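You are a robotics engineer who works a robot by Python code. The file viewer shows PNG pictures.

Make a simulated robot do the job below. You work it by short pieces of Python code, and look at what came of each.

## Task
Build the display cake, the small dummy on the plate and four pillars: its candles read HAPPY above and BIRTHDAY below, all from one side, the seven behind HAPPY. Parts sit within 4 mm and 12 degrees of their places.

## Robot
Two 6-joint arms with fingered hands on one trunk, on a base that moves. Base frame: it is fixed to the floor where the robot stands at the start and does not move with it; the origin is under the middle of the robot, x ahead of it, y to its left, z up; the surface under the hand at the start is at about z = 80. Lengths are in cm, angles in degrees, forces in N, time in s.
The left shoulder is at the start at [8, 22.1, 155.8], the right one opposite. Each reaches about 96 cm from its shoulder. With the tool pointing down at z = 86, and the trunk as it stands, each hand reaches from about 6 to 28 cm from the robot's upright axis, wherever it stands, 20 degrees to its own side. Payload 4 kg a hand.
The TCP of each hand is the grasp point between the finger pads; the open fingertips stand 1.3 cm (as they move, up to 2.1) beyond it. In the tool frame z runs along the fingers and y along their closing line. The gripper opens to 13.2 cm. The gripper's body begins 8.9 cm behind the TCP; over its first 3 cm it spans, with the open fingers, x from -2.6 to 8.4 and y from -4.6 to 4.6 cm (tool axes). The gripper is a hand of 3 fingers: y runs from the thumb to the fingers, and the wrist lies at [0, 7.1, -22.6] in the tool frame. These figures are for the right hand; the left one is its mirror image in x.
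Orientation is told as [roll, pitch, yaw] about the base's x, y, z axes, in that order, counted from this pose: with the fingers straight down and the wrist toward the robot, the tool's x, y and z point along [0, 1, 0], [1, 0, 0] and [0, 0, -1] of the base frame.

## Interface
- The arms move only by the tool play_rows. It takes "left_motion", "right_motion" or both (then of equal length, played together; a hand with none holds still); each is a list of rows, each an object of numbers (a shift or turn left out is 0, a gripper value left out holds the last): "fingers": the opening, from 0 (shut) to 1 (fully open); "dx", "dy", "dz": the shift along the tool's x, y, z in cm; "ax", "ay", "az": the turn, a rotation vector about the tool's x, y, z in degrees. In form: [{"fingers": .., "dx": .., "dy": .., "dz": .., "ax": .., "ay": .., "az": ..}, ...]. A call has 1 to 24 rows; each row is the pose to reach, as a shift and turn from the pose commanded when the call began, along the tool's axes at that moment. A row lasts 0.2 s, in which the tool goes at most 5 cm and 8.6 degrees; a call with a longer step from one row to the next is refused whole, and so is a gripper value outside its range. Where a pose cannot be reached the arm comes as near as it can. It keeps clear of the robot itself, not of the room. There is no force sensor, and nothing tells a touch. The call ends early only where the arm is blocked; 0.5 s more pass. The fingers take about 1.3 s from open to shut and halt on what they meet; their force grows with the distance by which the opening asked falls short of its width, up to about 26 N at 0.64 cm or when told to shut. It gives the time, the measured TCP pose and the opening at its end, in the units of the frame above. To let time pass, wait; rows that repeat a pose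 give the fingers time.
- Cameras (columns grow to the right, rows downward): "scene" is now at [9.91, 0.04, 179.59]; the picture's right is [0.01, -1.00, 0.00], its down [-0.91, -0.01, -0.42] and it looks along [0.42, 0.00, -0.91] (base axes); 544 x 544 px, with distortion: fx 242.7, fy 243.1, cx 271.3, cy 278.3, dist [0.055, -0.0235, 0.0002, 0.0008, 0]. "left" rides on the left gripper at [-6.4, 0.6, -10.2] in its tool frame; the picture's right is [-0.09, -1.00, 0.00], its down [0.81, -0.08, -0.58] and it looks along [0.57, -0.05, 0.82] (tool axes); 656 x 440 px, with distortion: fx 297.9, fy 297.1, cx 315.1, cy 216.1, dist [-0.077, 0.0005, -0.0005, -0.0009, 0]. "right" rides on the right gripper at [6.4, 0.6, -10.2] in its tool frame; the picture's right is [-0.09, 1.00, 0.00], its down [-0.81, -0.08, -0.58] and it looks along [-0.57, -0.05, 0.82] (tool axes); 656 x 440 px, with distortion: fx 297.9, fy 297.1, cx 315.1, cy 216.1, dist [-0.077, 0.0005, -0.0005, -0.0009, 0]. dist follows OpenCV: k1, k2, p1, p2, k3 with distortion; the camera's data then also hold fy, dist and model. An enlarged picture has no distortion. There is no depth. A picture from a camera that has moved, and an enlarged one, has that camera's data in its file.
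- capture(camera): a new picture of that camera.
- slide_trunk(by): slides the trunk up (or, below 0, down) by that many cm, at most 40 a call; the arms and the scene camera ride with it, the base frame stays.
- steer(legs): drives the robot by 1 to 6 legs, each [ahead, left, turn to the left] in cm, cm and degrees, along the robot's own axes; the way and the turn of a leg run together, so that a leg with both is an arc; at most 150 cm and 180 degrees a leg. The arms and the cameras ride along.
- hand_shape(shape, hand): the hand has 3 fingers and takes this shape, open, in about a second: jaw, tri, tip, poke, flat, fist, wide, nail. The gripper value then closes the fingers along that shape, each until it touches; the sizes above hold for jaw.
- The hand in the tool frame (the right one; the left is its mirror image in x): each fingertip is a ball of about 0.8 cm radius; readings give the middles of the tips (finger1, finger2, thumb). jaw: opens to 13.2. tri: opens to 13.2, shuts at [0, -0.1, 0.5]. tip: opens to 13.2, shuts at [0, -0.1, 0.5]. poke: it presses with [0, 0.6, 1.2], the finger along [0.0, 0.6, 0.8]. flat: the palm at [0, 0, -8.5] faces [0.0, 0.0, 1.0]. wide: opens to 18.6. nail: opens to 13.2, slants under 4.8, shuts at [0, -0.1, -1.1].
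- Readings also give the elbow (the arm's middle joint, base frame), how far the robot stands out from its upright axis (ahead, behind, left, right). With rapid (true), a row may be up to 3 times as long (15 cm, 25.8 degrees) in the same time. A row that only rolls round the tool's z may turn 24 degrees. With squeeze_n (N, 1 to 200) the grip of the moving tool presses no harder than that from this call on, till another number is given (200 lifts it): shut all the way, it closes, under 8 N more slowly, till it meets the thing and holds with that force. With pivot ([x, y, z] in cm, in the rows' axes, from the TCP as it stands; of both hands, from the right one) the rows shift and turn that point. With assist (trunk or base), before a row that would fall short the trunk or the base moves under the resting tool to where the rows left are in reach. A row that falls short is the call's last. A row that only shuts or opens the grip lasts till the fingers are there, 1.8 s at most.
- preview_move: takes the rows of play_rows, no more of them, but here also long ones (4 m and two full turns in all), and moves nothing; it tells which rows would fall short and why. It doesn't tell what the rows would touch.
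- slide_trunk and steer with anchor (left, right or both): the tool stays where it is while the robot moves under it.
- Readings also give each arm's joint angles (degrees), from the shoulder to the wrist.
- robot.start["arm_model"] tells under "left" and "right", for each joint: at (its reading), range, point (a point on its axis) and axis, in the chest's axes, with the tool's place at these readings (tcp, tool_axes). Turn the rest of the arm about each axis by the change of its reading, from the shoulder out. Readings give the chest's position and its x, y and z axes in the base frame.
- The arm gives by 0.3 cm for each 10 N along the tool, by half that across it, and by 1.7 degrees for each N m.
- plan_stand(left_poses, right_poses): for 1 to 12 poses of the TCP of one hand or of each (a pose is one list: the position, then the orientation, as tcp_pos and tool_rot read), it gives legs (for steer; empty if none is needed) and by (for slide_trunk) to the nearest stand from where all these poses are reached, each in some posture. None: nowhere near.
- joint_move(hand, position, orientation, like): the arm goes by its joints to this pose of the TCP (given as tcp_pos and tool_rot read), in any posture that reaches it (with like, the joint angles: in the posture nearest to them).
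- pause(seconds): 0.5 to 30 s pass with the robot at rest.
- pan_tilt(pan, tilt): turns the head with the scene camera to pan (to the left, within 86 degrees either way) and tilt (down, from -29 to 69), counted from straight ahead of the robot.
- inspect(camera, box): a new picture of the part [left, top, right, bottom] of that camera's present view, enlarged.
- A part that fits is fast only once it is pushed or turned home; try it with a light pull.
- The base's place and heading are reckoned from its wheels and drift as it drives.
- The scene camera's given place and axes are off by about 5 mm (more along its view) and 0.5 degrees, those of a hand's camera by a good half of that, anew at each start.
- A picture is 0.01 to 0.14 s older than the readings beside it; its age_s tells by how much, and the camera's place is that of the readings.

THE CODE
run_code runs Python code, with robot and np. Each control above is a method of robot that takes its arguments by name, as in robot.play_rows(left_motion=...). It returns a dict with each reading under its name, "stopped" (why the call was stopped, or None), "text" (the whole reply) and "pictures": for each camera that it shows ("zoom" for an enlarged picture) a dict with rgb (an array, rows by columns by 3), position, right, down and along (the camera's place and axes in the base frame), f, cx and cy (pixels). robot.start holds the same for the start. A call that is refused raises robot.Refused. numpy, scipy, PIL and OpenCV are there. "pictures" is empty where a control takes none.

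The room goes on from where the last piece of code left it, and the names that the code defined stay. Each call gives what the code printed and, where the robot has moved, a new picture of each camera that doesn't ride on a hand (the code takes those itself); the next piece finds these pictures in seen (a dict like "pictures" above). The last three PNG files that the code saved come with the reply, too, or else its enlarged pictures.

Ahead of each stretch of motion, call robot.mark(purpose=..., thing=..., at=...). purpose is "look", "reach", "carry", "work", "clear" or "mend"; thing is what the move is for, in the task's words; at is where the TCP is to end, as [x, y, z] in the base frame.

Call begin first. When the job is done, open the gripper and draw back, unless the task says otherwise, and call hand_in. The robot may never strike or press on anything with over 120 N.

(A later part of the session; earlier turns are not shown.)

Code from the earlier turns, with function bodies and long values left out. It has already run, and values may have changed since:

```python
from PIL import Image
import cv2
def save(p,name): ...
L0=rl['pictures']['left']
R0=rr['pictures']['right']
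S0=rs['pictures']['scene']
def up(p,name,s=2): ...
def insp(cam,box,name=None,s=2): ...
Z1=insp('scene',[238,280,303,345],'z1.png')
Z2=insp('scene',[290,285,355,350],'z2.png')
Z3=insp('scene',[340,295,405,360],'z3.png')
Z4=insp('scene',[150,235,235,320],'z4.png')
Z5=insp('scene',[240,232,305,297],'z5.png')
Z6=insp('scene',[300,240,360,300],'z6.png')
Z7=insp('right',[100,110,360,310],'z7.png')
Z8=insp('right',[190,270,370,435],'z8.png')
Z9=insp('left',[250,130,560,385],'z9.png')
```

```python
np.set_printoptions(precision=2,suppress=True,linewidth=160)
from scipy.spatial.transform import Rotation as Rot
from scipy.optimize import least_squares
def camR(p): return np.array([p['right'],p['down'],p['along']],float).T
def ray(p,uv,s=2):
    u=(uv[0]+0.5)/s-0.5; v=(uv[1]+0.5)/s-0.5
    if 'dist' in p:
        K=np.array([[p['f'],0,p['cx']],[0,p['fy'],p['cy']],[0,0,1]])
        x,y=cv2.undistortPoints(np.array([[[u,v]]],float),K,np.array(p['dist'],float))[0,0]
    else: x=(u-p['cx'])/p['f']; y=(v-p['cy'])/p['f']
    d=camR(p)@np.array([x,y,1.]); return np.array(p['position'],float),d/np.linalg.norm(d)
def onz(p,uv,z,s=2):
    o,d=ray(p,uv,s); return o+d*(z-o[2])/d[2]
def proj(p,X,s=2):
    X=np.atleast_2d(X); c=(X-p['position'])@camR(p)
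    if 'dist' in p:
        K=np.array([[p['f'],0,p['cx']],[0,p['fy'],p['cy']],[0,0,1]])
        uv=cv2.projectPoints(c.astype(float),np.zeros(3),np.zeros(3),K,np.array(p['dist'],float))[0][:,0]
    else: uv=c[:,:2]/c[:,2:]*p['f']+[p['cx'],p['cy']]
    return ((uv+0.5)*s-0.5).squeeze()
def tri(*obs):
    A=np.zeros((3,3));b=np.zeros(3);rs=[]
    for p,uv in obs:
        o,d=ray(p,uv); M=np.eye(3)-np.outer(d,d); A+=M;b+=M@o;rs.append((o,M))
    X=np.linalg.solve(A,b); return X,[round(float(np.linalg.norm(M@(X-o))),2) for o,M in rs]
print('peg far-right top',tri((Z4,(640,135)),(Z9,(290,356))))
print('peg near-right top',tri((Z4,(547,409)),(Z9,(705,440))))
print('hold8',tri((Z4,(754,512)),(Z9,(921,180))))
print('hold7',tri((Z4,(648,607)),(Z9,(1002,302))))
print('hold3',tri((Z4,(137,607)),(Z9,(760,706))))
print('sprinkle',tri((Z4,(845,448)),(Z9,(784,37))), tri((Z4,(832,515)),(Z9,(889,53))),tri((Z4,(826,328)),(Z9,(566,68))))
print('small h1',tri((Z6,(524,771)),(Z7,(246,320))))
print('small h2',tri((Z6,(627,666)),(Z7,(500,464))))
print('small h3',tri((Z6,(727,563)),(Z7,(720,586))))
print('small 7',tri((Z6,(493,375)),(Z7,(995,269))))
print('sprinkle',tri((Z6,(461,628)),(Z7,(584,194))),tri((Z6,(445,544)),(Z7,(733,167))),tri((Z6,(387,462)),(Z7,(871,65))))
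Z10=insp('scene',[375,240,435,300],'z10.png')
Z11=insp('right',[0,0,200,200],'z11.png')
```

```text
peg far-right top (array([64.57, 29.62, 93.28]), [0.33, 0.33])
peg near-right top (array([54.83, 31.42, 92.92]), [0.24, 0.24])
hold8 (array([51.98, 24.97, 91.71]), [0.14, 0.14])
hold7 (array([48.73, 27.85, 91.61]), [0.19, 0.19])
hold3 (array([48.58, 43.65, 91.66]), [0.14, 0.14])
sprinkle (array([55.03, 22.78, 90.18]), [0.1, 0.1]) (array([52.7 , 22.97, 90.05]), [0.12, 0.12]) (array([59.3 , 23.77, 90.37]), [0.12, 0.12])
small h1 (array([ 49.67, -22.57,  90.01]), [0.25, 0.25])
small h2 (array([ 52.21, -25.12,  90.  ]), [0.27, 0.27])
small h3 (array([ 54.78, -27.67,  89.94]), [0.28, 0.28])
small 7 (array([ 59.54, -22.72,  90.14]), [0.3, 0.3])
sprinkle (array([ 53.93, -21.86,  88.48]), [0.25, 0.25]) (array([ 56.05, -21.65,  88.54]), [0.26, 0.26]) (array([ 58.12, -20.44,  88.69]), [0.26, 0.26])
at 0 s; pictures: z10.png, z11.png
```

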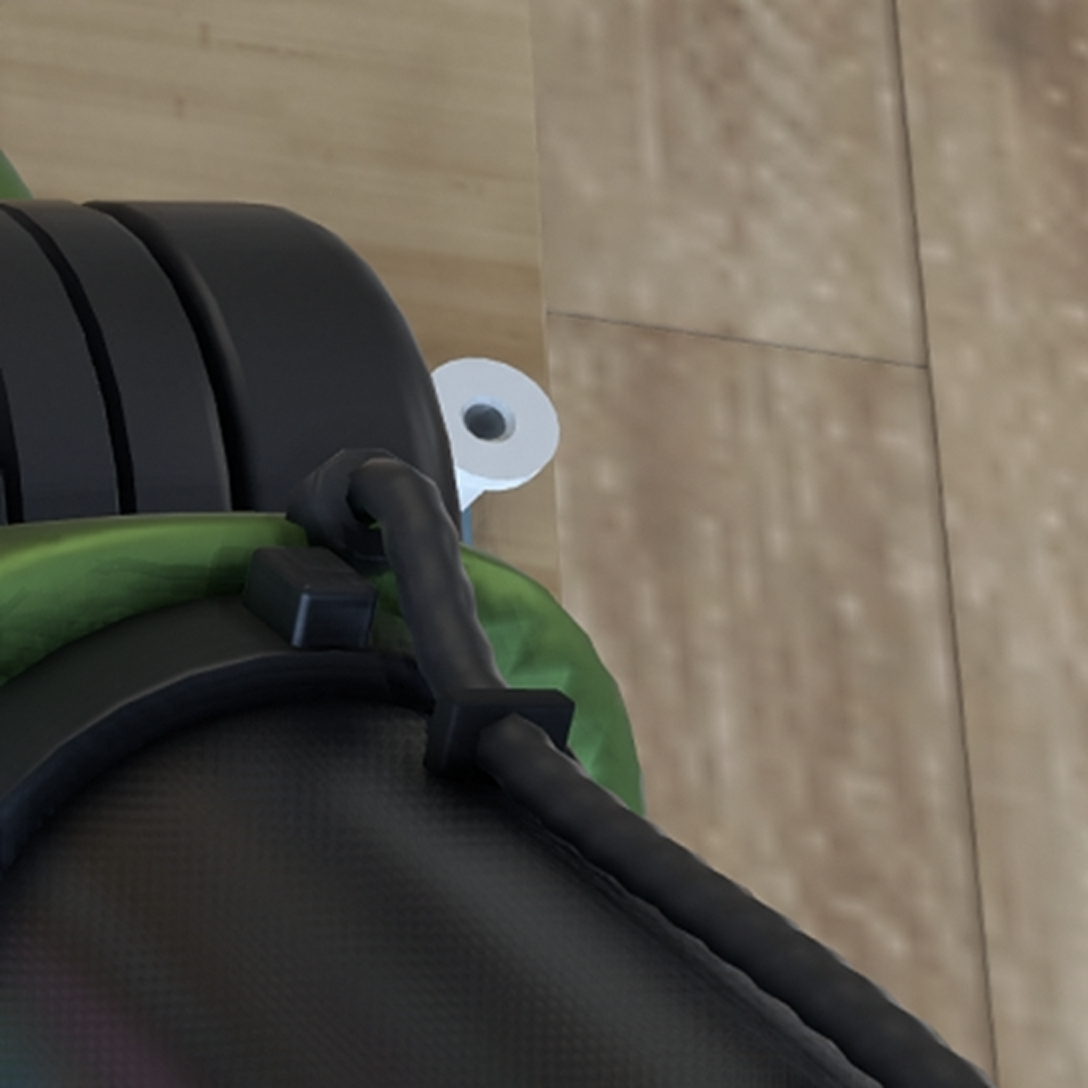

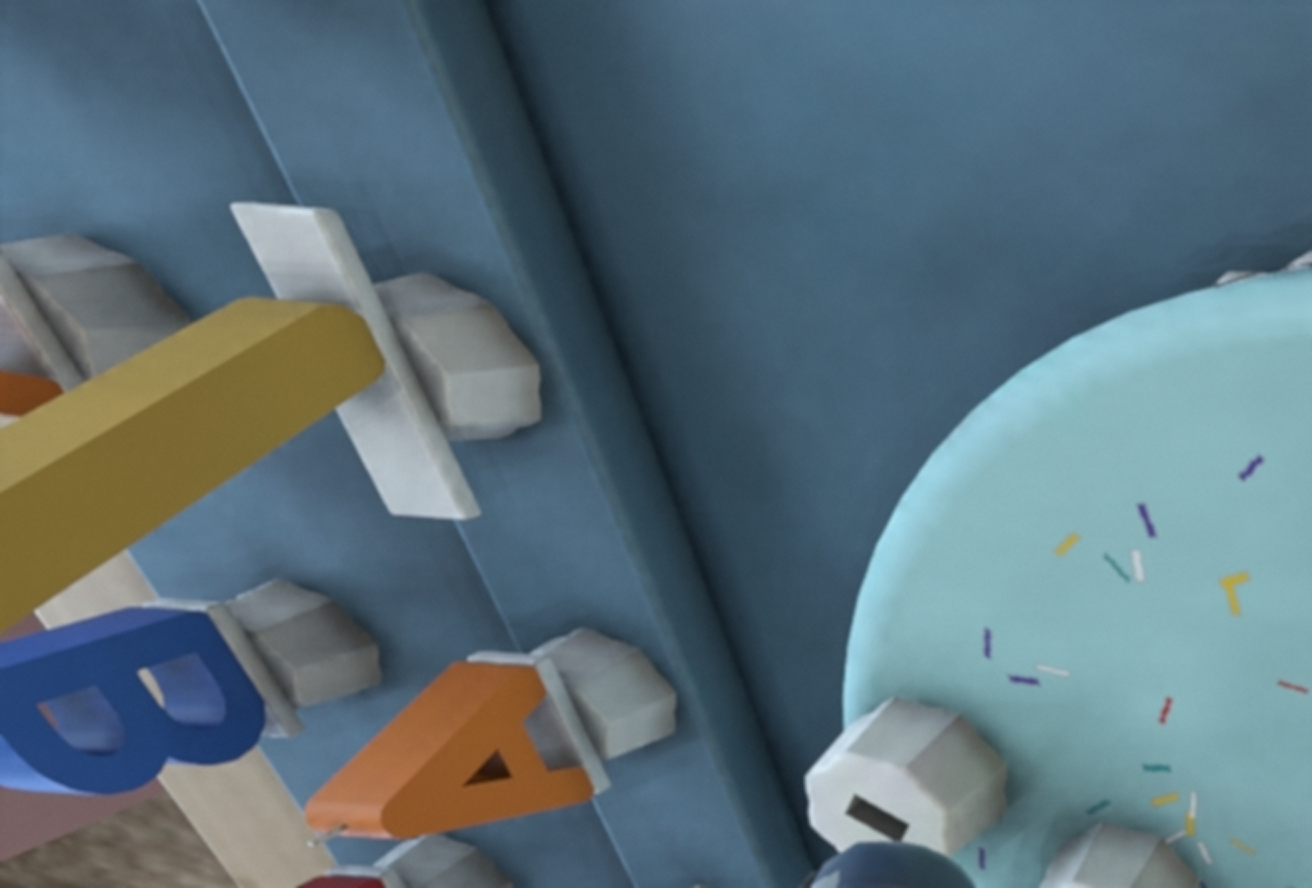

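```python
print('pillar far-right top',tri((Z10,(489,419)),(Z8,(868,762))))
print('7 foot',tri((Z2,(283,328)),(Z11,(328,210))),tri((Z2,(468,358)),(Z11,(470,513))),tri((Z2,(463,403)),(Z11,(390,511))),tri((Z2,(279,373)),(Z11,(232,204))))
print('A wick',tri((Z2,(674,349)),(Z11,(312,843))))
print('tray corner far right', onz(Z8,(1088,436),80.6), onz(Z8,(1088,436),81))
def circ(P):
    P=np.array(P)[:,:2]; A=np.c_[2*P,np.ones(len(P))]; s=np.linalg.lstsq(A,(P**2).sum(1),rcond=None)[0]
    r=np.sqrt(s[2]+s[0]**2+s[1]**2); return s[:2],r,np.linalg.norm(P-s[:2],axis=1)-r
for z in (81,82,83):
    print('plate',z,circ([onz(Z5,u,z) for u in [(140,545),(522,218),(904,555),(522,897),(250,316),(800,322),(790,802),(250,797)]]))
print('pegs');pg=[onz(Z9,u,92.9) for u in [(290,356),(705,440),(545,681),(208,630)]];print(np.array(pg),np.mean(pg,0))
print([np.linalg.norm(pg[i]-pg[(i+1)%4]) for i in range(4)])
print('pegs base');pg=[onz(Z9,u,90.1) for u in [(294,278),(667,353),(528,598),(217,545)]];print(np.array(pg),np.mean(pg,0))
hh=[onz(Z9,u,91.65) for u in [(511,769),(637,749),(760,706),(1002,302),(921,180)]];print(np.array(hh),circ(hh))
hh=[onz(Z4,u,91.65) for u in [(235,671),(371,693),(514,672),(648,607),(754,512)]];print(np.array(hh),circ(hh))
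print('small holders');hh=[onz(Z7,u,90.0) for u in [(246,320),(500,464),(720,586),(912,693),(1082,788),(995,269)]];print(np.array(hh))
print('small top',circ([onz(R0,u,88.3) for u in [(250,275),(330,130),(540,66),(720,140),(822,330),(770,480),(545,585),(400,555)]]))
print('big top',circ([onz(L0,u,89.9) for u in [(376,460),(440,635),(600,712),(1088,400),(1000,245)]]))
for z in (91,92,93): print('pillars',z,np.array([onz(Z8,u,z) for u in [(362,578),(901,597),(486,763),(868,762)]]))
print('pillar base',np.array([onz(Z8,u,81.3) for u in [(470,158),(888,178),(558,351)]]))
for z in (80,81): print('tray',z,onz(Z5,(220,140),z),onz(Z3,(1075,943),z),onz(Z2,(0,778),z),onz(Z1,(0,706),z))
```

```text
pillar far-right top (array([ 57.93, -52.74,  91.07]), [0.2, 0.2])
7 foot (array([ 42.17, -14.14,  84.89]), [0.13, 0.13]) (array([ 41.4 , -18.5 ,  84.92]), [0.2, 0.2]) (array([ 40.21, -18.29,  85.09]), [0.17, 0.17]) (array([ 40.97, -13.95,  85.06]), [0.13, 0.13])
A wick (array([ 40.06, -22.35,  89.56]), [0.2, 0.2])
tray corner far right [ 64.02 -58.47  80.6 ] [ 63.97 -57.74  81.  ]
plate 81 (array([62.64,  0.39]), np.float64(10.53297438538068), array([-0.05, -0.01, -0.06,  0.01,  0.04,  0.02,  0.04,  0.  ]))
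plate 82 (array([62.11,  0.39]), np.float64(10.426138252046822), array([-0.05, -0.01, -0.06,  0.01,  0.04,  0.02,  0.03,  0.  ]))
plate 83 (array([61.57,  0.38]), np.float64(10.319302118712889), array([-0.05, -0.01, -0.05,  0.01,  0.04,  0.02,  0.03,  0.  ]))
pegs
[[64.4  29.55 92.9 ]
 [54.8  31.15 92.9 ]
 [56.34 40.8  92.9 ]
 [65.99 39.28 92.9 ]] [60.38 35.19 92.9 ]
[np.float64(9.736693475798422), np.float64(9.77588565446962), np.float64(9.762004658802084), np.float64(9.853641637679246)]
pegs base
[[64.41 29.45 90.1 ]
 [54.94 30.86 90.1 ]
 [56.36 40.76 90.1 ]
 [66.02 39.15 90.1 ]] [60.43 35.06 90.1 ]
[[55.69 47.89 91.65]
 [51.76 46.27 91.65]
 [48.57 43.44 91.65]
 [48.8  27.6  91.65]
 [51.95 24.84 91.65]] (array([58.44, 35.62]), np.float64(12.571599681163868), array([-0.01, -0.01,  0.02, -0.03,  0.02]))
[[46.57 40.37 91.65]
 [45.87 36.1  91.65]
 [46.59 31.85 91.65]
 [48.78 28.03 91.65]
 [52.05 25.13 91.65]] (array([58.79, 36.17]), np.float64(12.927144945523558), array([-0.  , -0.  ,  0.02, -0.03,  0.01]))
small holders
[[ 49.67 -22.3   90.  ]
 [ 52.19 -24.82  90.  ]
 [ 54.74 -27.3   90.  ]
 [ 57.28 -29.79  90.  ]
 [ 59.85 -32.31  90.  ]
 [ 59.44 -22.47  90.  ]]
small top (array([ 56.54, -25.11]), np.float64(9.078424418428812), array([-0.29, -0.08,  0.14,  0.17,  0.08, -0.3 , -0.06,  0.33]))
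big top (array([58.54, 35.61]), np.float64(15.501431246268748), array([-0.15,  0.2 , -0.1 , -0.03,  0.07]))
pillars 91 [[ 49.01 -43.42  91.  ]
 [ 59.03 -45.05  91.  ]
 [ 49.39 -51.88  91.  ]
 [ 57.78 -52.56  91.  ]]
pillars 92 [[ 49.88 -41.34  92.  ]
 [ 59.15 -42.85  92.  ]
 [ 50.23 -49.16  92.  ]
 [ 58.   -49.79  92.  ]]
pillars 93 [[ 50.75 -39.25  93.  ]
 [ 59.27 -40.64  93.  ]
 [ 51.08 -46.44  93.  ]
 [ 58.21 -47.02  93.  ]]
pillar base [[ 49.01 -43.43  81.3 ]
 [ 59.01 -45.08  81.3 ]
 [ 49.48 -51.61  81.3 ]]
tray 80 [76.43  9.27 80.  ] [ 24.8  -52.03  80.  ] [32.25 -7.46 80.  ] [35.97 14.09 80.  ]
tray 81 [75.77  9.17 81.  ] [ 24.65 -51.51  81.  ] [32.02 -7.38 81.  ] [35.71 13.95 81.  ]
at 0 s; pictures: none, as the robot has not moved
```

```python
AM=robot.start['arm_model']
RB=np.array([[0,1,0],[1,0,0],[0,0,-1.]]).T
def rpy2R(rpy): return Rot.from_euler('xyz',rpy,degrees=True).as_matrix()@RB
def R2rpy(R): return Rot.from_matrix(R@RB.T).as_euler('xyz',degrees=True)
JI=[0,1,3,4,5,6]
def rotm(a,t):
    a=np.asarray(a,float);a=a/np.linalg.norm(a);K=np.array([[0,-a[2],a[1]],[a[2],0,-a[0]],[-a[1],a[0],0]])
    return np.eye(3)+np.sin(t)*K+(1-np.cos(t))*K@K
def orth(R):
    u,_,v=np.linalg.svd(R);return u@v
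def fk(h,q,full=False):
    m=AM[h];R=np.eye(3);t=np.zeros(3);pts=[];axs=[]
    for k,j in enumerate(JI):
        p=np.array(m['point'][j]);a=np.array(m['axis'][j])
        pts.append(R@p+t);axs.append(R@a)
        Rj=rotm(a,np.radians(q[k]-m['at'][j]));t=R@(p-Rj@p)+t;R=R@Rj
    P=R@np.array(m['tcp'])+t;Rt=R@orth(np.array(m['tool_axes']).T)
    return (P,Rt,np.array(pts),np.array(axs)) if full else (P,Rt)
LIM=np.array([AM['left']['range'][j] for j in JI])
def ik(h,P,R,q0,it=60):
    q=np.array(q0,float)
    for i in range(it):
        p,r,pts,axs=fk(h,q,True)
        e=np.r_[P-p,20*Rot.from_matrix(R@r.T).as_rotvec()]
        if np.linalg.norm(e)<0.01: break
        J=np.r_[np.cross(axs,p-pts).T,20*axs.T]
        dq=np.degrees(J.T@np.linalg.solve(J@J.T+0.3*np.eye(6),e))
        dq*=min(1,20/np.abs(dq).max());q=np.clip(q+dq,LIM[:,0],LIM[:,1])
    return q,np.linalg.norm(e)
def margin(q): return np.min(np.r_[q-LIM[:,0],LIM[:,1]-q])
QS=[np.array([0,38,40,0,-100,0.])]
for h in ('left','right'):
  for yaw in (0,45,90,135,-45,-90,-135):
    q=QS[0].copy()
    for y in np.linspace(0,yaw,6):
        q,e=ik(h,np.array([45,22 if h=='left' else -22,-62.]),rpy2R([0,0,y]),q)
    print(h,yaw,q.round(0),round(e,2))
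# rack
wick={'I':(Z1,(224,222)),'Y2':(Z1,(696,299)),'T':(Z1,(163,543)),'P1':(Z1,(423,588))}
for n,(p,u) in dict(I=(Z1,(236,300)),Y2=(Z1,(733,385)),A2=(Z2,(630,420)),H2=(Z3,(332,345))).items(): print(n,onz(p,u,85.0))
for n,(p,u) in dict(T=(Z1,(180,600)),P1=(Z1,(430,645)),Y1=(Z1,(683,690)),A1=(Z2,(328,695)),B=(Z2,(592,742)),H1=(Z2,(856,787)),D=(Z3,(300,668)),P2=(Z3,(570,712)),R=(Z3,(842,758))).items(): print(n,onz(p,u,83.0))
```

```text
left 0 [  -0.   10.   83.    0. -115.    0.] 9.63
left 45 [   7.    7.   85.   28. -115.   47.] 3.72
left 90 [ 11.  -0.  93.  40. -99.  84.] 0.01
left 135 [  9.  -8. 101.  33. -70. 121.] 0.0
left -45 [  -7.    7.   85.  -28. -115.  -47.] 3.77
left -90 [-11.  -0.  93. -40. -99. -84.] 0.01
left -135 [  -9.   -8.  101.  -33.  -71. -121.] 0.0
right 0 [  -0.   10.   83.    0. -115.    0.] 9.61
right 45 [  -7.    7.   85.  -28. -115.  -47.] 3.76
right 90 [-11.  -0.  93. -40. -99. -84.] 0.01
right 135 [  -9.   -8.  101.  -33.  -71. -121.] 0.0
right -45 [   7.    7.   85.   28. -115.   47.] 3.71
right -90 [ 11.  -0.  93.  40. -99.  84.] 0.01
right -135 [  9.  -8. 101.  33. -70. 121.] 0.0
I [44.9   8.19 85.  ]
Y2 [42.76 -4.07 85.  ]
A2 [ 39.84 -22.47  85.  ]
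H2 [ 37.72 -34.83  85.  ]
T [37.84  9.43 83.  ]
P1 [36.75  3.3  83.  ]
Y1 [35.67 -2.85 83.  ]
A1 [ 33.6  -15.11  83.  ]
B [ 32.51 -21.31  83.  ]
H1 [ 31.48 -27.46  83.  ]
D [ 30.5  -33.68  83.  ]
P2 [ 29.51 -39.83  83.  ]
R [ 28.49 -45.97  83.  ]
at 0 s; pictures: none, as the robot has not moved
```

```python
L1=np.hypot(26.51,26.79);L2=np.hypot(32.34,11.76)
WT=np.array([0,7.07,-22.56]); A7=np.array([0,-0.6332,0.774])  # wrist and last axis in the tool frame
def aik(S,P,R,head=0):
    """S: shoulder(s) (...,3). returns q (left-arm sign convention) and reach flag"""
    S=np.asarray(S,float);W=P+R@WT;d=W-S
    th=np.arctan2(d[...,1],d[...,0]);r=np.hypot(d[...,0],d[...,1]);D=np.hypot(r,d[...,2])
    c=(D**2-L1**2-L2**2)/(2*L1*L2);b=np.arccos(np.clip(c,-1,1))
    up_=np.arctan2(d[...,2],r)-np.arctan2(L2*np.sin(b),L1+L2*np.cos(b))
    q2=np.degrees(up_)+84;q4=np.degrees(b)+12.12;p=np.radians(q2+q4-89.79)
    f=np.stack([np.cos(p)*np.cos(th),np.cos(p)*np.sin(th),np.sin(p)],-1)
    l=np.stack([-np.sin(th),np.cos(th),0*th],-1);u=np.cross(f,l)
    a=R@A7;q6=-np.degrees(np.arccos(np.clip(f@a,-1,1)))
    q5=np.degrees(np.arctan2(-(l@a),-(u@a)))
    n=np.cross(f,a);n=n/np.linalg.norm(n,axis=-1,keepdims=True);x=R[:,0]
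    q7=np.degrees(np.arctan2(np.cross(x,n)@a,n@x))
    return np.stack([np.degrees(th)-head,q2,q4,q5,q6,q7],-1),c<1
print(aik([7.41,22.08,0.04],np.array([45,22,-62.]),rpy2R([0,0,135])))
def toolR(yaw,tilt=0): return rpy2R([0,0,yaw])@rotm([0,1,0],np.radians(tilt))
def marg(q,ok):
    m=np.minimum.reduce([115+q[...,4],172-np.abs(q[...,5]),q[...,2]-22,147-q[...,2],q[...,1]+66,-q[...,4]-10])
    return np.where(ok,m,-99)
RK=dict(I=(44.9,8.2,87.3),Y2=(42.8,-4.1,87.3),S7=(41.2,-16.2,90),A2=(39.8,-22.5,86.5),H2=(37.7,-34.8,87.3),T=(37.8,9.4,86),P1=(36.75,3.3,85.5),Y1=(35.7,-2.85,85.5),A1=(33.6,-15.1,84.5),B=(32.5,-21.3,85.3),H1=(31.5,-27.5,85.3),D=(30.5,-33.7,85.3),P2=(29.5,-39.8,85.5),R=(28.5,-46,85.5))
BH=[(np.array([58.5+12.7*np.cos(np.radians(a)),35.7+12.7*np.sin(np.radians(a)),94.3]),a-180) for a in np.linspace(103,239,8)]
import matplotlib; matplotlib.use('Agg'); import matplotlib.pyplot as plt
xs=np.arange(-20,30,1.5);ys=np.arange(-60,70,1.5);X,Y=np.meshgrid(xs,ys,indexing='ij')
def fmap(P,yaw,tilt=0,dz=3,zs=np.arange(115,159,3.)):
    best=np.full(X.shape,-99.);q7=np.zeros(X.shape)
    for z in zs:
        S=np.stack([X,Y,z+0*X],-1);R=toolR(yaw,tilt)
        q,ok=aik(S,np.array(P,float),R);m=np.minimum(marg(q,ok),marg(*aik(S,np.array(P,float)+[0,0,dz],R)))
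        q7=np.where(m>best,q[...,5],q7);best=np.maximum(best,m)
    return best,q7
fig,ax=plt.subplots(8,2,figsize=(13,16))
for i,n in enumerate(['B','I','R','T','H1','D','A1','Y1']):
    for j,fl in enumerate((0,180)):
        m1,a=fmap(RK[n],-10+fl);m2,b=fmap(BH[i][0],BH[i][1]+fl)
        ok=(m1>1)&(m2>1)
        im=ax[i,j].imshow(np.where(ok,np.abs(a-b),np.nan),extent=[ys[0],ys[-1],xs[0],xs[-1]],origin='lower',vmin=0,vmax=340,cmap='jet');ax[i,j].invert_xaxis();ax[i,j].set_title(f'{n} flip{fl}',fontsize=9);ax[i,j].grid()
plt.tight_layout();plt.savefig('m.png',dpi=80);plt.close()
```

```text
(array([  8.58,  -8.13, 101.23,  32.68, -70.69, 121.65]), np.True_)
Traceback (most recent call last):
  File "code9", line 25, in <module>
    import matplotlib; matplotlib.use('Agg'); import matplotlib.pyplot as plt
    ^^^^^^^^^^^^^^^^^
ModuleNotFoundError: No module named 'matplotlib'
at 0 s; pictures: none, as the robot has not moved
```

```python
xs=np.arange(-20,30,1.5);ys=np.arange(-60,70,1.5);X,Y=np.meshgrid(xs,ys,indexing='ij')
def fmap(P,yaw,tilt=0,dz=3,zs=np.arange(115,159,3.)):
    best=np.full(X.shape,-99.);q7=np.zeros(X.shape)
    for z in zs:
        S=np.stack([X,Y,z+0*X],-1);R=toolR(yaw,tilt)
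        q,ok=aik(S,np.array(P,float),R);m=np.minimum(marg(q,ok),marg(*aik(S,np.array(P,float)+[0,0,dz],R)))
        q7=np.where(m>best,q[...,5],q7);best=np.maximum(best,m)
    return best,q7
def tile(val,ok,title):
    c=cv2.applyColorMap(np.clip(val/340*255,0,255).astype(np.uint8),cv2.COLORMAP_JET)[...,::-1].copy();c[~ok]=255
    c=cv2.resize(c[::-1,::-1].copy(),None,fx=5,fy=5,interpolation=cv2.INTER_NEAREST)
    for y in range(-60,70,20):
        u=int((ys[-1]-y)/1.5*5+2);cv2.line(c,(u,0),(u,999),(150,150,150),1);cv2.putText(c,str(y),(u-20,c.shape[0]-3),0,0.35,(0,0,0))
    for x in (-10,0,10,20):
        v=int((xs[-1]-x)/1.5*5+2);cv2.line(c,(0,v),(999,v),(150,150,150),1);cv2.putText(c,str(x),(0,v),0,0.35,(0,0,0))
    cv2.putText(c,title,(300,14),0,0.5,(0,0,0));cv2.rectangle(c,(0,0),(c.shape[1]-1,c.shape[0]-1),(0,0,0));return c
rows=[]
for i,n in enumerate(['B','I','R','T','H1','D','A1','Y1']):
    row=[]
    for j,fl in enumerate((0,180)):
        m1,a=fmap(RK[n],-10+fl);m2,b=fmap(BH[i][0],BH[i][1]+fl)
        row.append(tile(np.abs(a-b),(m1>1)&(m2>1),f'{n} flip{fl}'))
    rows.append(np.hstack(row))
Image.fromarray(np.vstack(rows)).save('m.png')
```

```text
at 0 s; pictures: m.png
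```

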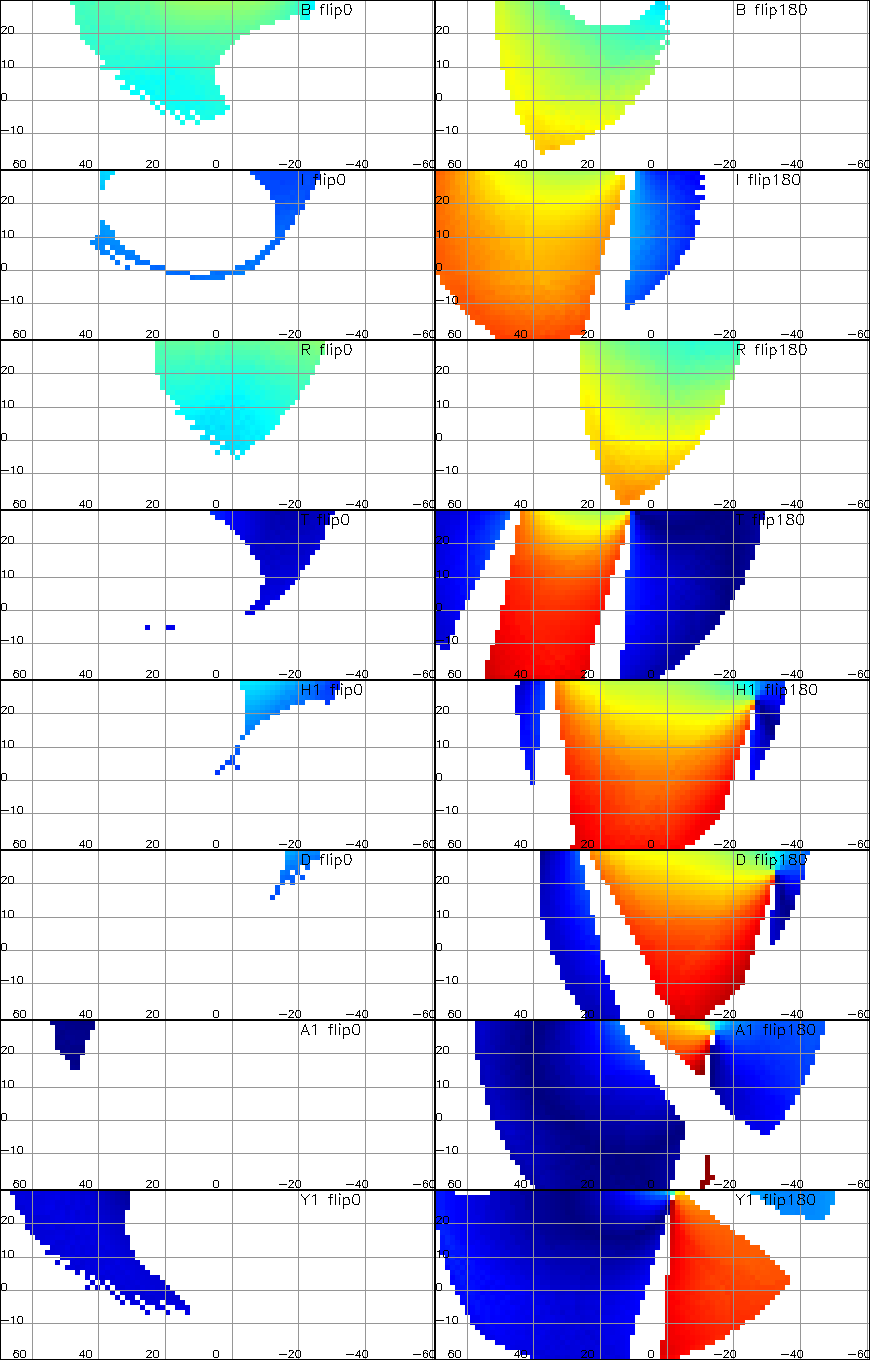

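```python
Z12=insp('scene',[120,290,280,450],'z12.png')
Z13=insp('scene',[260,300,420,460],'z13.png')
Z14=insp('left',[480,0,656,120],'z14.png')
for n,p,u in [('leg R',S0,(692,741)),('leg L',S0,(308,670))]: print(n,onz(p,u,0))
```

```text
leg R [ 24.05 -50.99   0.  ]
leg L [47.56 85.86  0.  ]
at 0 s; pictures: z12.png, z13.png, z14.png
```

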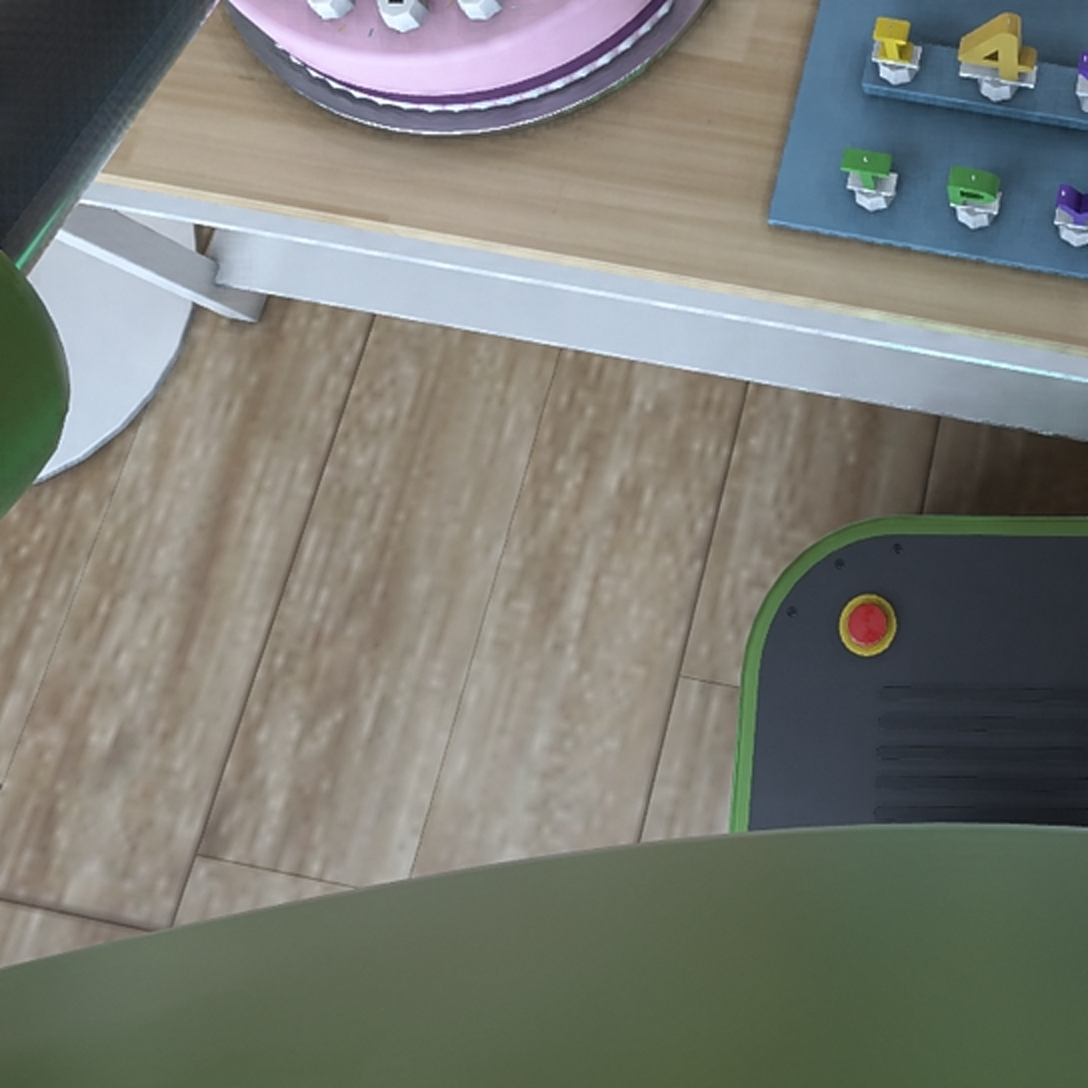

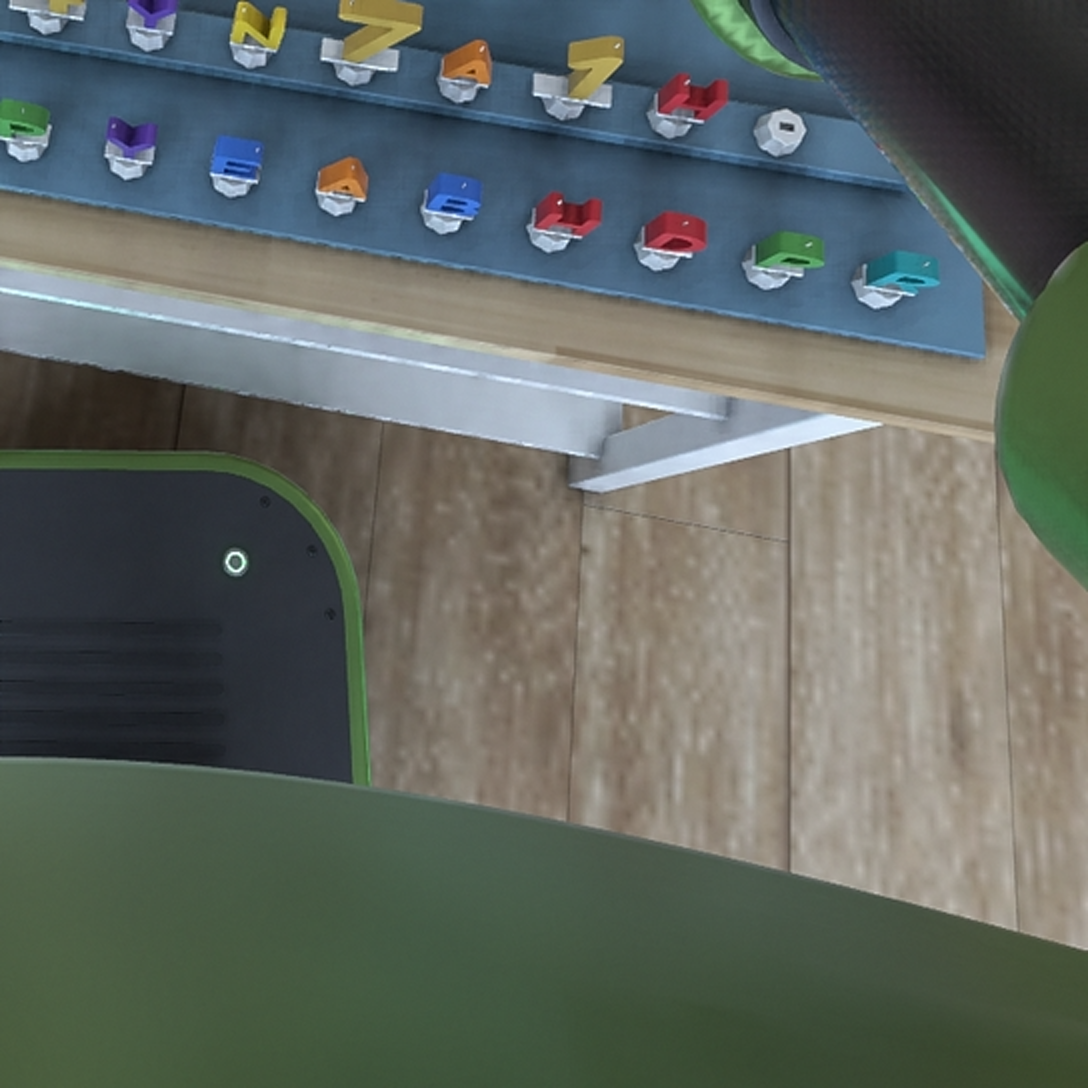

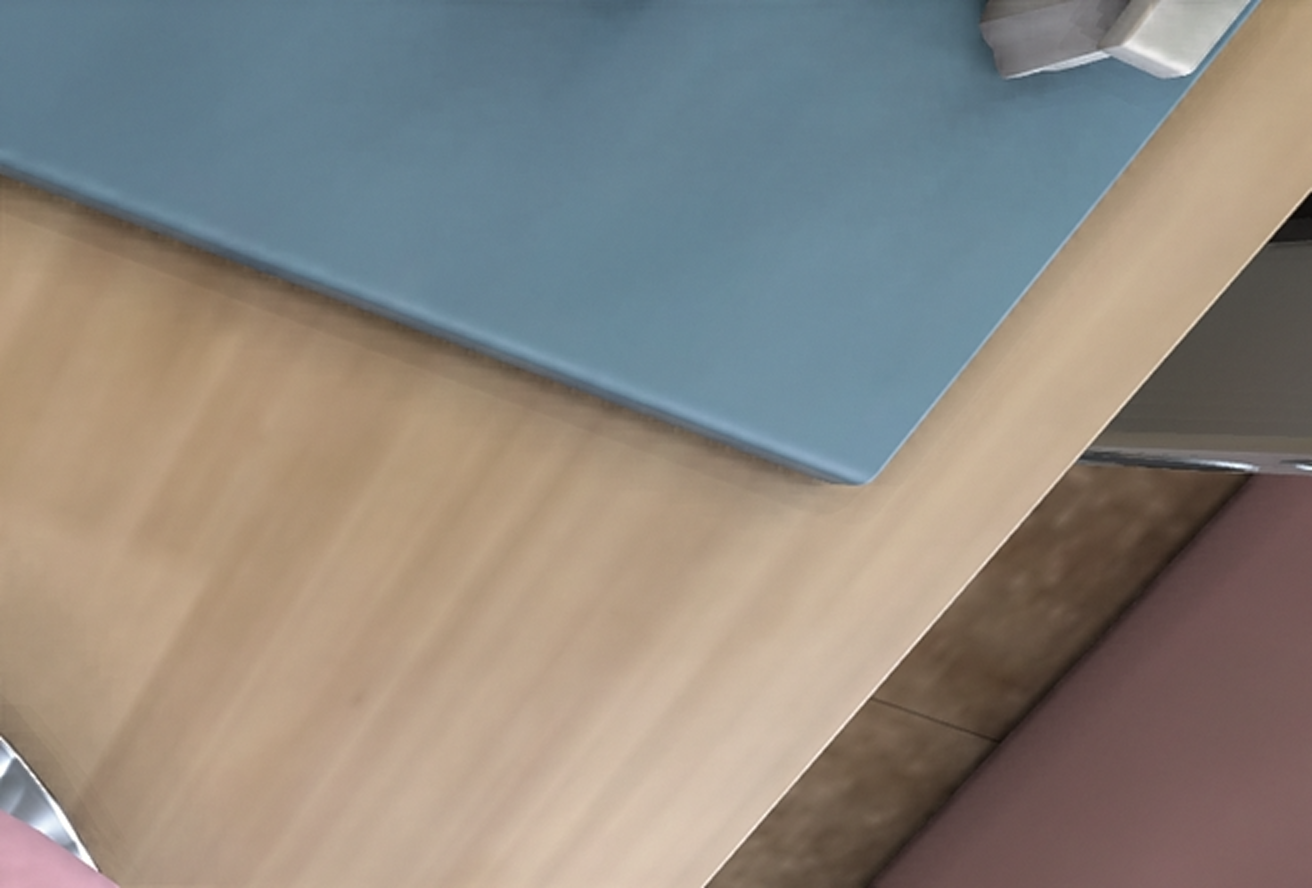

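```python
for z in (15,25,35): print('base front',z,onz(Z13,(100,451),z),onz(Z13,(366,700),z),'shelf',onz(Z13,(0,352),z),onz(Z13,(598,457),z))
print('table edge',onz(Z12,(100,173),80),onz(Z13,(880,415),80))
TH=-9.7
def tw(u,v): return (rotm([0,0,1],np.radians(TH))@np.array([u,v,0.]))[:2]
SH=[np.array([49.67,-22.3,92.6])+i*np.array([2.545,-2.5,0]) for i in range(5)]
vs=np.arange(-40,76,4.)
def frow(poses,tilt=0,u=9.4,zs=np.arange(116,159,2.)):
    S=np.array([[np.r_[tw(u,v),z] for z in zs] for v in vs]);ms=[];q7=[]
    for P,yaw in poses:
        R=toolR(yaw,tilt);P=np.array(P,float);q,ok=aik(S,P,R);ms.append(np.minimum(marg(q,ok),marg(*aik(S,P+[0,0,3],R))));q7.append(q[...,5])
    m=np.min(ms,0);k=m.argmax(1);i=np.arange(len(vs))
    return m[i,k],zs[k],np.abs(q7[0]-q7[-1])[i,k]
def show(name,poses,**k):
    m,z,d=frow(poses,**k)
    if (m>0).any(): print(f'{name:12s}',''.join('   .' if a<=0 else (f'{int(min(a,99)):3d}'+('L' if dd>180 else ' ')) for a,dd in zip(m,d)))
print(' '*12,''.join(f'{int(v):3d} ' for v in vs))
for i,ns in enumerate([['B'],['I'],['R'],['T'],['H1','H2'],['D'],['A1','A2'],['Y1','Y2']]):
    for n in ns:
        for fl in (0,180): show(f'{n}>{i} f{fl}',[(RK[n],-10+fl),(BH[i][0],BH[i][1]+fl)])
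for i,ns in enumerate([['H1','H2'],['A1','A2'],['P1','P2'],['P1','P2'],['Y1','Y2']]):
    for n in ns:
        for fl in (0,180): show(f'{n}>s{i} f{fl}',[(RK[n],-10+fl),(SH[i],45.5+fl)])
show('dum pick',[((57.1,-24.9,90),225.5)]);show('dum place',[((60.9,35.1,110.5),171)])
show('7 pick',[(RK['S7'],170)]);show('7 place',[((64.2,34.6,116),171)]);show('P1 tower',[(RK['P1'],170),((57.6,35.6,113),171)])
show('H1 pick',[(RK['H1'],170)]);show('H place',[(BH[4][0],180)])
```

```text
base front 15 [25.59 -1.89 15.  ] [  5.04 -25.22  15.  ] shelf [34.45  7.63 15.  ] [ 25.32 -48.07  15.  ]
base front 25 [24.63 -1.77 25.  ] [  5.34 -23.68  25.  ] shelf [32.96  7.17 25.  ] [ 24.39 -45.15  25.  ]
base front 35 [23.68 -1.65 35.  ] [  5.63 -22.15  35.  ] shelf [31.47  6.7  35.  ] [ 23.45 -42.23  35.  ]
table edge [39.06 57.14 80.  ] [ 21.58 -45.34  80.  ]
             -40 -36 -32 -28 -24 -20 -16 -12  -8  -4   0   4   8  12  16  20  24  28  32  36  40  44  48  52  56  60  64  68  72 
B>0 f0          .   .   .   .   .   .   .   .   .   .   .   .  3   6   9  13  13  12  10   2    .   .   .   .   .   .   .   .   .
B>0 f180        .   .   .   .   .   .   .   .   .   .   .  0L  5L  8  11  12  10  10   8   4   2L   .   .   .   .   .   .   .   .
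I>1 f0          .   .   .   .   .   .   .   .   .   .   .   .   .   .   .   .   .   .   .   .  2    .   .   .   .   .   .   .   .
I>1 f180        .   .   .   .   .   .   .   .   .  3   9  11  13   3    .  4L 16L 18L 20L 22L 25L 29L 33L 37L 34L 29L 26L 20L 12L
R>2 f0          .   .   .   .   .   .   .   .   .   .  9  10   6    .   .   .   .   .   .   .   .   .   .   .   .   .   .   .   .
R>2 f180        .   .   .   .   .   .   .  4L 14L 18L 21L 26  20L 15L 10L  4L   .   .   .   .   .   .   .   .   .   .   .   .   .
T>3 f180        .   .   .   .   .   . 16  23  28  31  34  33  24   9    . 11L 26L 35L 36L 34L 25L 15L  3L   .  4  14  19  22  22 
H1>4 f0         .   .   .   .   .   .   .   .   .   .  2    .   .   .   .   .   .   .   .   .   .   .   .   .   .   .   .   .   .
H1>4 f180       .   .   .   .   .   . 13L 26L 37L 42L 44L 45L 41L 38L 34L 28L 22L 14L  4L   .   .   .   .   .   .   .   .   .   .
H2>4 f0         .   .   .   .   .   .   .   .   .   .  4    .   .   .   .   .   .   .   .   .   .   .   .   .   .   .   .   .   .
H2>4 f180       .   .   .   .   .  8L 18L 27L 35L 42L 44L 44L 40L 35L 30L 24L 17L  9L  1L   .   .   .   .   .   .   .   .   .   .
D>5 f180        .   .   .   .  5L 20L 31L 31L 28L 25L 21L 17L 12L  7L  1L   .   .  4   7   0    .   .   .   .   .   .   .   .   .
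A1>6 f180       .   .  9   9   8   7   3    .   .   .   .  1   6  12  19  26  34  37  34  29  23  16   8    .   .   .   .   .   .
A2>6 f180       .   .  9   9   8   6    .   .   .   .   .  1   6  12  19  26  32  29  26  21  12   2    .   .   .   .   .   .   .
Y1>7 f0         .   .   .   .   .   .   .   .   .   .   .   .   .   .   .   .   .   .  1   4   8   7   7   6   2    .   .   .   .
Y1>7 f180       .   .  3L  6L 10L 13L 16L 19L 21L 23L  7L   . 13  27  36  38  36  32  28  24  21  17  15   9   3    .   .   .   .
Y2>7 f0         .   .   .   .   .   .   .   .   .   .   .   .   .   .   .   .   .   .  1   4   3   4   2    .   .   .   .   .   .
Y2>7 f180       .  0L  3L  6L 10L 13L 16L 19L 21L 13L  2L   .  6  17  26  34  36  32  28  24  21  17  12   7   1    .   .   .   .
H1>s0 f0       0    .   .   .   .   .   .   .   .  0   2   5   8  12  12  13  11   9   7   3   1    .   .   .   .   .   .   .   .
H1>s0 f180    25L 30L 31L 20L  3L   . 17  29  34  32  29  27  26  25  25  23  18  15  11   8   2    .   .   .   .   .   .   .   .
H2>s0 f0        .   .   .   .   .   .   .   .   .  2   5   9   7   7   6   3   1    .   .   .   .   .   .   .   .   .   .   .   .
H2>s0 f180    25L 16L  4L   .  3  14  24  32  35  32  29  27  26  25  22  17  13   9   5    .   .   .   .   .   .   .   .   .   .
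A1>s1 f0       0   2   0   0   0    .   .   .   .   .   .   .  1   3   6   5   2    .   .   .   .   .   .   .   .   .   .   .   .
A1>s1 f180    30L 35L 40L 41L 40L 32L 22L  6L   . 15  28  29  28  25  23  19  16  13   8   3    .   .   .   .   .   .   .   .   .
A2>s1 f0       0   1    .   .   .   .   .   .   .   .   .  0   3   6  10   7   8   6   2   1    .   .   .   .   .   .   .   .   .
A2>s1 f180    30L 35L 35L 27L 17L  6L   .  2  14  24  30  29  28  25  23  19  16  13   8   3    .   .   .   .   .   .   .   .   .
P1>s2 f0        .   .  0   4   4   5   5   2   0    .   .   .   .   .   .   .   .   .   .   .   .   .   .   .   .   .   .   .   .
P1>s2 f180    28L 34L 40L 45L 46L 43L 40L 38L 36L 34L 29L 17L   .  3  15  18  13  10    .   .   .   .   .   .   .   .   .   .   .
P2>s2 f0        .   .   .   .   .   .  0   2   5   8  12  12  11  11   7   6   4   0    .   .   .   .   .   .   .   .   .   .   .
P2>s2 f180    18L  0L  1  18  30  37  39  38  36  34  32  29  26  23  21  18  13  10   3    .   .   .   .   .   .   .   .   .   .
P1>s3 f0        .   .  1   5   6   8   5   2   0    .   .   .   .   .   .   .   .   .   .   .   .   .   .   .   .   .   .   .   .
P1>s3 f180    31L 37L 42L 45L 43L 42L 41L 38L 34L 33L 28L 15L   .  1  13  12   7    .   .   .   .   .   .   .   .   .   .   .   .
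P2>s3 f0        .   .   .   .   .   .  0   2   5   7   8   8  10  10   7   6   4   0    .   .   .   .   .   .   .   .   .   .   .
P2>s3 f180    18L  0L  1  18  30  37  39  38  34  33  29  26  23  22  18  14   9    .   .   .   .   .   .   .   .   .   .   .   .
Y1>s4 f0        .  0   2   1    .   .   .   .   .   .   .   .   .   .   .   .   .   .   .   .   .   .   .   .   .   .   .   .   .
Y1>s4 f180    38L 42L 44L 43L 41L 39L 37L 35L 32L 21L  6L   .  8  17  11   6    .   .   .   .   .   .   .   .   .   .   .   .   .
Y2>s4 f0        .  0   1   1    .   .   .   .   .   .   .   .   .   .   .   .   .   .   .   .   .   .   .   .   .   .   .   .   .
Y2>s4 f180    38L 42L 44L 43L 41L 39L 36L 30L 22L 13L  1L   .  3  10  13  11    .   .   .   .   .   .   .   .   .   .   .   .   .
dum pick      34  38  41  45  47  44  44  42  39  36  33  31  28  26  21  19  14  11   7    .   .   .   .   .   .   .   .   .   .
dum place       .   .   .   .   .   .  4  26  31  35  34  32  31  27  24  20  16  11   7   2    .   .   .  1   6  11  15  19  23 
7 pick        48  45  41  35  28  21  11   0    .  5  15  24  31  37  42  47  49  48  44  40  36  34  30  26  15    .   .   .   .
7 place         .   .   .   .   .   .   . 17  29  34  31  29  27  23  20  16  12   8   4   0    .   .   .  0   4   8  12  15  19 
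P1 tower        .   .   .   .   .   . 19  28  33  30  28  17    .  3L 20L 20L 16L 12L  7L  2L   .   .   .  2   6   9   8   3    .
H1 pick       43  38  31  20   3    . 17  29  37  43  47  49  50  48  45  42  40  36  33  29  26  20    .   .   .   .   .   .   .
H place         .   .   .   . 21  29  34  37  41  44  46  46  42  39  35  30  24  17   7    .   . 11  22  31  35  38  42  39  37
at 0 s; pictures: none, as the robot has not moved
```

```python
PIL_=[(49.0,-43.4),(59.0,-45.05),(49.4,-51.9),(57.8,-52.6)];PEG=[(64.4,29.55),(54.8,31.15),(56.34,40.8),(66.0,39.3)]
def jobm(S,poses,tilt=0):
    ms=[]
    for P,yaw in poses:
        P=np.array(P,float)
        if yaw is None: yw=np.degrees(np.arctan2(P[1]-S[...,1],P[0]-S[...,0])).mean()+205
        else: yw=yaw
        R=toolR(yw,tilt);ms.append(np.minimum(marg(*aik(S,P,R)),marg(*aik(S,P+[0,0,3],R))))
    return np.min(ms,0)
J={}
for n,i,fl in [('B',0,0),('B',0,180),('I',1,180),('R',2,0),('R',2,180),('T',3,180),('H2',4,0),('A1',6,180),('Y2',7,180),('Y1',7,180)]: J[f'{n}>{i} f{fl}']=[(RK[n],-10+fl),(BH[i][0],BH[i][1]+fl)]
for n,i in [('H2',0),('A2',1),('P2',3),('P1',2),('Y1',4),('Y2',4)]: J[f'{n}>s{i}']=[(RK[n],170),(SH[i],225.5)]
J['pil far']=[((57.8,-52.6,91),None)];J['peg far']=[((66,39.3,101),None)]
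J['dum f0']=[((57.1,-24.9,90),45.5),((60.9,35.1,110.5),-9)]
J['7 f0']=[(RK['S7'],-10),((64.2,34.6,116),-9)]
zs=np.arange(116,159,3.)
for u,v in [(9.4,4),(9.4,9),(14,4),(14,9)]:
    print('u,v',u,v,' '*3,''.join(f'{int(z):4d}' for z in zs))
    S=np.array([np.r_[tw(u,v),z] for z in zs])
    for k,ps in J.items(): print(f'{k:12s}',''.join('   .' if a<=0 else f'{int(a):4d}' for a in jobm(S,ps)))
```

```text
u,v 9.4 4      116 119 122 125 128 131 134 137 140 143 146 149 152 155 158
B>0 f0          .   .   .   .   .   .   .   .   .   .   .   .   .   .   .
B>0 f180        .   .   .   .   .   .   .   .   .   .   .   .   .   .   .
I>1 f180        .   .   .   .   .   .   .   .   1   5   9  13   .   .   .
R>2 f0          .   .   .   .   .   .   .   .   .   .   2   7  10   .   .
R>2 f180        .   .   .   .   .   .   0   3   6   9  13  16  20  24  19
T>3 f180        .   .   .   .   0   3   6  10  13  17  20  24  28  32  33
H2>4 f0         .   .   .   .   .   .   .   .   .   .   .   .   .   .   .
A1>6 f180       .   .   .   .   .   .   .   .   .   .   .   .   0   0   1
Y2>7 f180       .   .   .   .   .   .   .   .   .   .   .   .   .   .   .
Y1>7 f180       .   .   .   .   .   .   .   .   .   .   .   .   .   .   .
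H2>s0           .   .   .   .   .   .   .   2   5   8  12  16  19  23  27
A2>s1           .   .   .   .   .   .   0   3   7  10  14  17  21  25  29
P2>s3           .   .   .   .   .   2   5   8  11  15  18  22  26  23  11
P1>s2           .   .   .   .   .   .   2   5   8   9  11  12  13  15  17
Y1>s4           .   .   .   .   .   .   .   .   .   .   .   .   .   .   .
Y2>s4           .   .   .   .   .   .   .   .   .   .   .   .   .   .   .
pil far        15  16  17  18  19  20  20  13   3   .   .   .   .   .   .
peg far        10  10  11  12  13  14  15  16  17  18  19  21  22  24  18
dum f0          .   .   .   .   .   .   .   .   .   .   .   .   .   .   .
7 f0            .   .   .   .   .   .   .   .   .   .   .   .   .   .   .
u,v 9.4 9      116 119 122 125 128 131 134 137 140 143 146 149 152 155 158
B>0 f0          .   .   .   .   .   .   .   .   .   .   .   .   .   .   4
B>0 f180        .   .   .   .   .   .   .   .   .   .   3   .   .   .   .
I>1 f180        .   .   .   .   .   .   .   .   .   1   5   8   9  11   5
R>2 f0          .   .   .   .   .   .   .   .   .   .   2   .   .   .   .
R>2 f180        .   .   .   .   .   .   .   1   4   7  11  14  18  10   .
T>3 f180        .   .   .   .   .   0   4   8  11  12  14  15  17  19  21
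H2>4 f0         .   .   .   .   .   .   .   .   .   .   .   .   .   .   .
A1>6 f180       .   .   .   .   .   0   1   2   2   3   4   5   6   7   8
Y2>7 f180       .   .   .   .   0   1   1   2   3   4   5   5   6   7   9
Y1>7 f180       .   .   .   .   .   0   4   7   8   9  11  12  13  15  17
H2>s0           .   .   .   .   .   .   .   0   3   7  10  14  17  21  25
A2>s1           .   .   .   .   .   .   .   2   5   9  12  16  20  24  28
P2>s3           .   .   .   .   0   2   5   8  11  15  18  22  19   6   .
P1>s2           .   .   .   .   .   .   .   .   .   .   .   .   .   .   .
Y1>s4           .   .   .   .   .   0   4   7   8   9  11   7   .   .   .
Y2>s4           .   .   .   .   0   1   1   2   3   4   5   5   .   .   .
pil far        18  17  15  12   7   .   .   .   .   .   .   .   .   .   .
peg far         7   9  10  11  11  12  13  14  16  17  18  19  21  23  24
dum f0          .   .   .   .   .   .   .   .   .   .   .   .   .   .   .
7 f0            .   .   .   .   .   .   .   .   .   .   .   .   .   .   .
u,v 14 4      116 119 122 125 128 131 134 137 140 143 146 149 152 155 158
B>0 f0          .   .   .   .   .   .   .   .   .   .   .   .   .   .   2
B>0 f180        .   .   .   .   .   .   .   .   .   0   .   .   .   .   .
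I>1 f180        .   .   .   .   .   .   .   .   .   0   3   7  12   0   .
R>2 f0          .   .   .   .   .   .   .   .   .   .   2   7  11  11   .
R>2 f180        .   .   .   .   .   .   .   .   2   5   8  12  16  20  24
T>3 f180        .   .   .   .   .   .   2   6   9  13  16  20  24  28  32
H2>4 f0         .   .   .   .   .   .   .   .   .   .   .   .   .   .   .
A1>6 f180       .   .   .   .   .   .   .   .   .   .   .   .   .   .   .
Y2>7 f180       .   .   .   .   .   .   .   .   .   .   .   .   .   .   .
Y1>7 f180       .   .   .   .   .   .   .   .   .   .   .   .   .   .   .
H2>s0           .   .   .   .   .   .   .   .   1   5   9  12  16  20  24
A2>s1           .   .   .   .   .   .   .   0   3   6  10  14  17  21  25
P2>s3           .   .   .   .   .   .   0   4   7  10  14  17  21  25  29
P1>s2           .   .   .   .   .   .   .   1   5   8  11  15  19  22  24
Y1>s4           .   .   .   .   .   .   .   .   .   .   .   .   .   .   .
Y2>s4           .   .   .   .   .   .   .   .   .   .   .   .   .   .   .
pil far        13  14  15  16  17  18  19  21  22  20  11   .   .   .   .
peg far         7   9  10  11  11  12  13  14  16  17  18  19  21  23  25
dum f0          .   .   .   .   .   .   .   .   .   .   .   .   .   .   .
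7 f0            .   .   .   .   .   .   .   .   .   .   .   .   .   .   .
u,v 14 9      116 119 122 125 128 131 134 137 140 143 146 149 152 155 158
B>0 f0          .   .   .   .   .   .   .   .   .   .   .   .   .   0   5
B>0 f180        .   .   .   .   .   .   .   .   .   .   .   1   7   .   .
I>1 f180        .   .   .   .   .   .   .   .   .   .   0   4   8  12  16
R>2 f0          .   .   .   .   .   .   .   .   .   .   3   6   .   .   .
R>2 f180        .   .   .   .   .   .   .   .   0   3   7  10  14  18   .
T>3 f180        .   .   .   .   .   .   .   3   8  12  16  20  24  27  27
H2>4 f0         .   .   .   .   .   .   .   .   .   .   .   .   .   .   .
A1>6 f180       .   .   .   .   .   .   .   .   .   .   0   0   1   1   2
Y2>7 f180       .   .   .   .   .   1   4   5   6   7   8   9  10  11  13
Y1>7 f180       .   .   .   .   .   .   .   4   8  13  17  19  21  23  24
H2>s0           .   .   .   .   .   .   .   .   .   3   6  10  14  18  21
A2>s1           .   .   .   .   .   .   .   .   1   5   8  12  15  19  23
P2>s3           .   .   .   .   .   .   0   3   6  10  13  17  21  25  17
P1>s2           .   .   .   .   .   .   .   .   .   .   .   .   .   .   .
Y1>s4           .   .   .   .   .   .   .   4   8  13  17  19  20   7   .
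Y2>s4           .   .   .   .   .   1   3   5   6   7   8   9  10   7   .
pil far        15  16  17  18  19  20  20  14   4   .   .   .   .   .   .
peg far         2   4   6   9  10  11  12  13  15  16  17  18  20  21  23
dum f0          .   .   .   .   .   .   .   .   .   .   .   .   .   .   .
7 f0            .   .   .   .   .   .   .   .   .   .   .   .   .   .   .
at 0 s; pictures: none, as the robot has not moved
```

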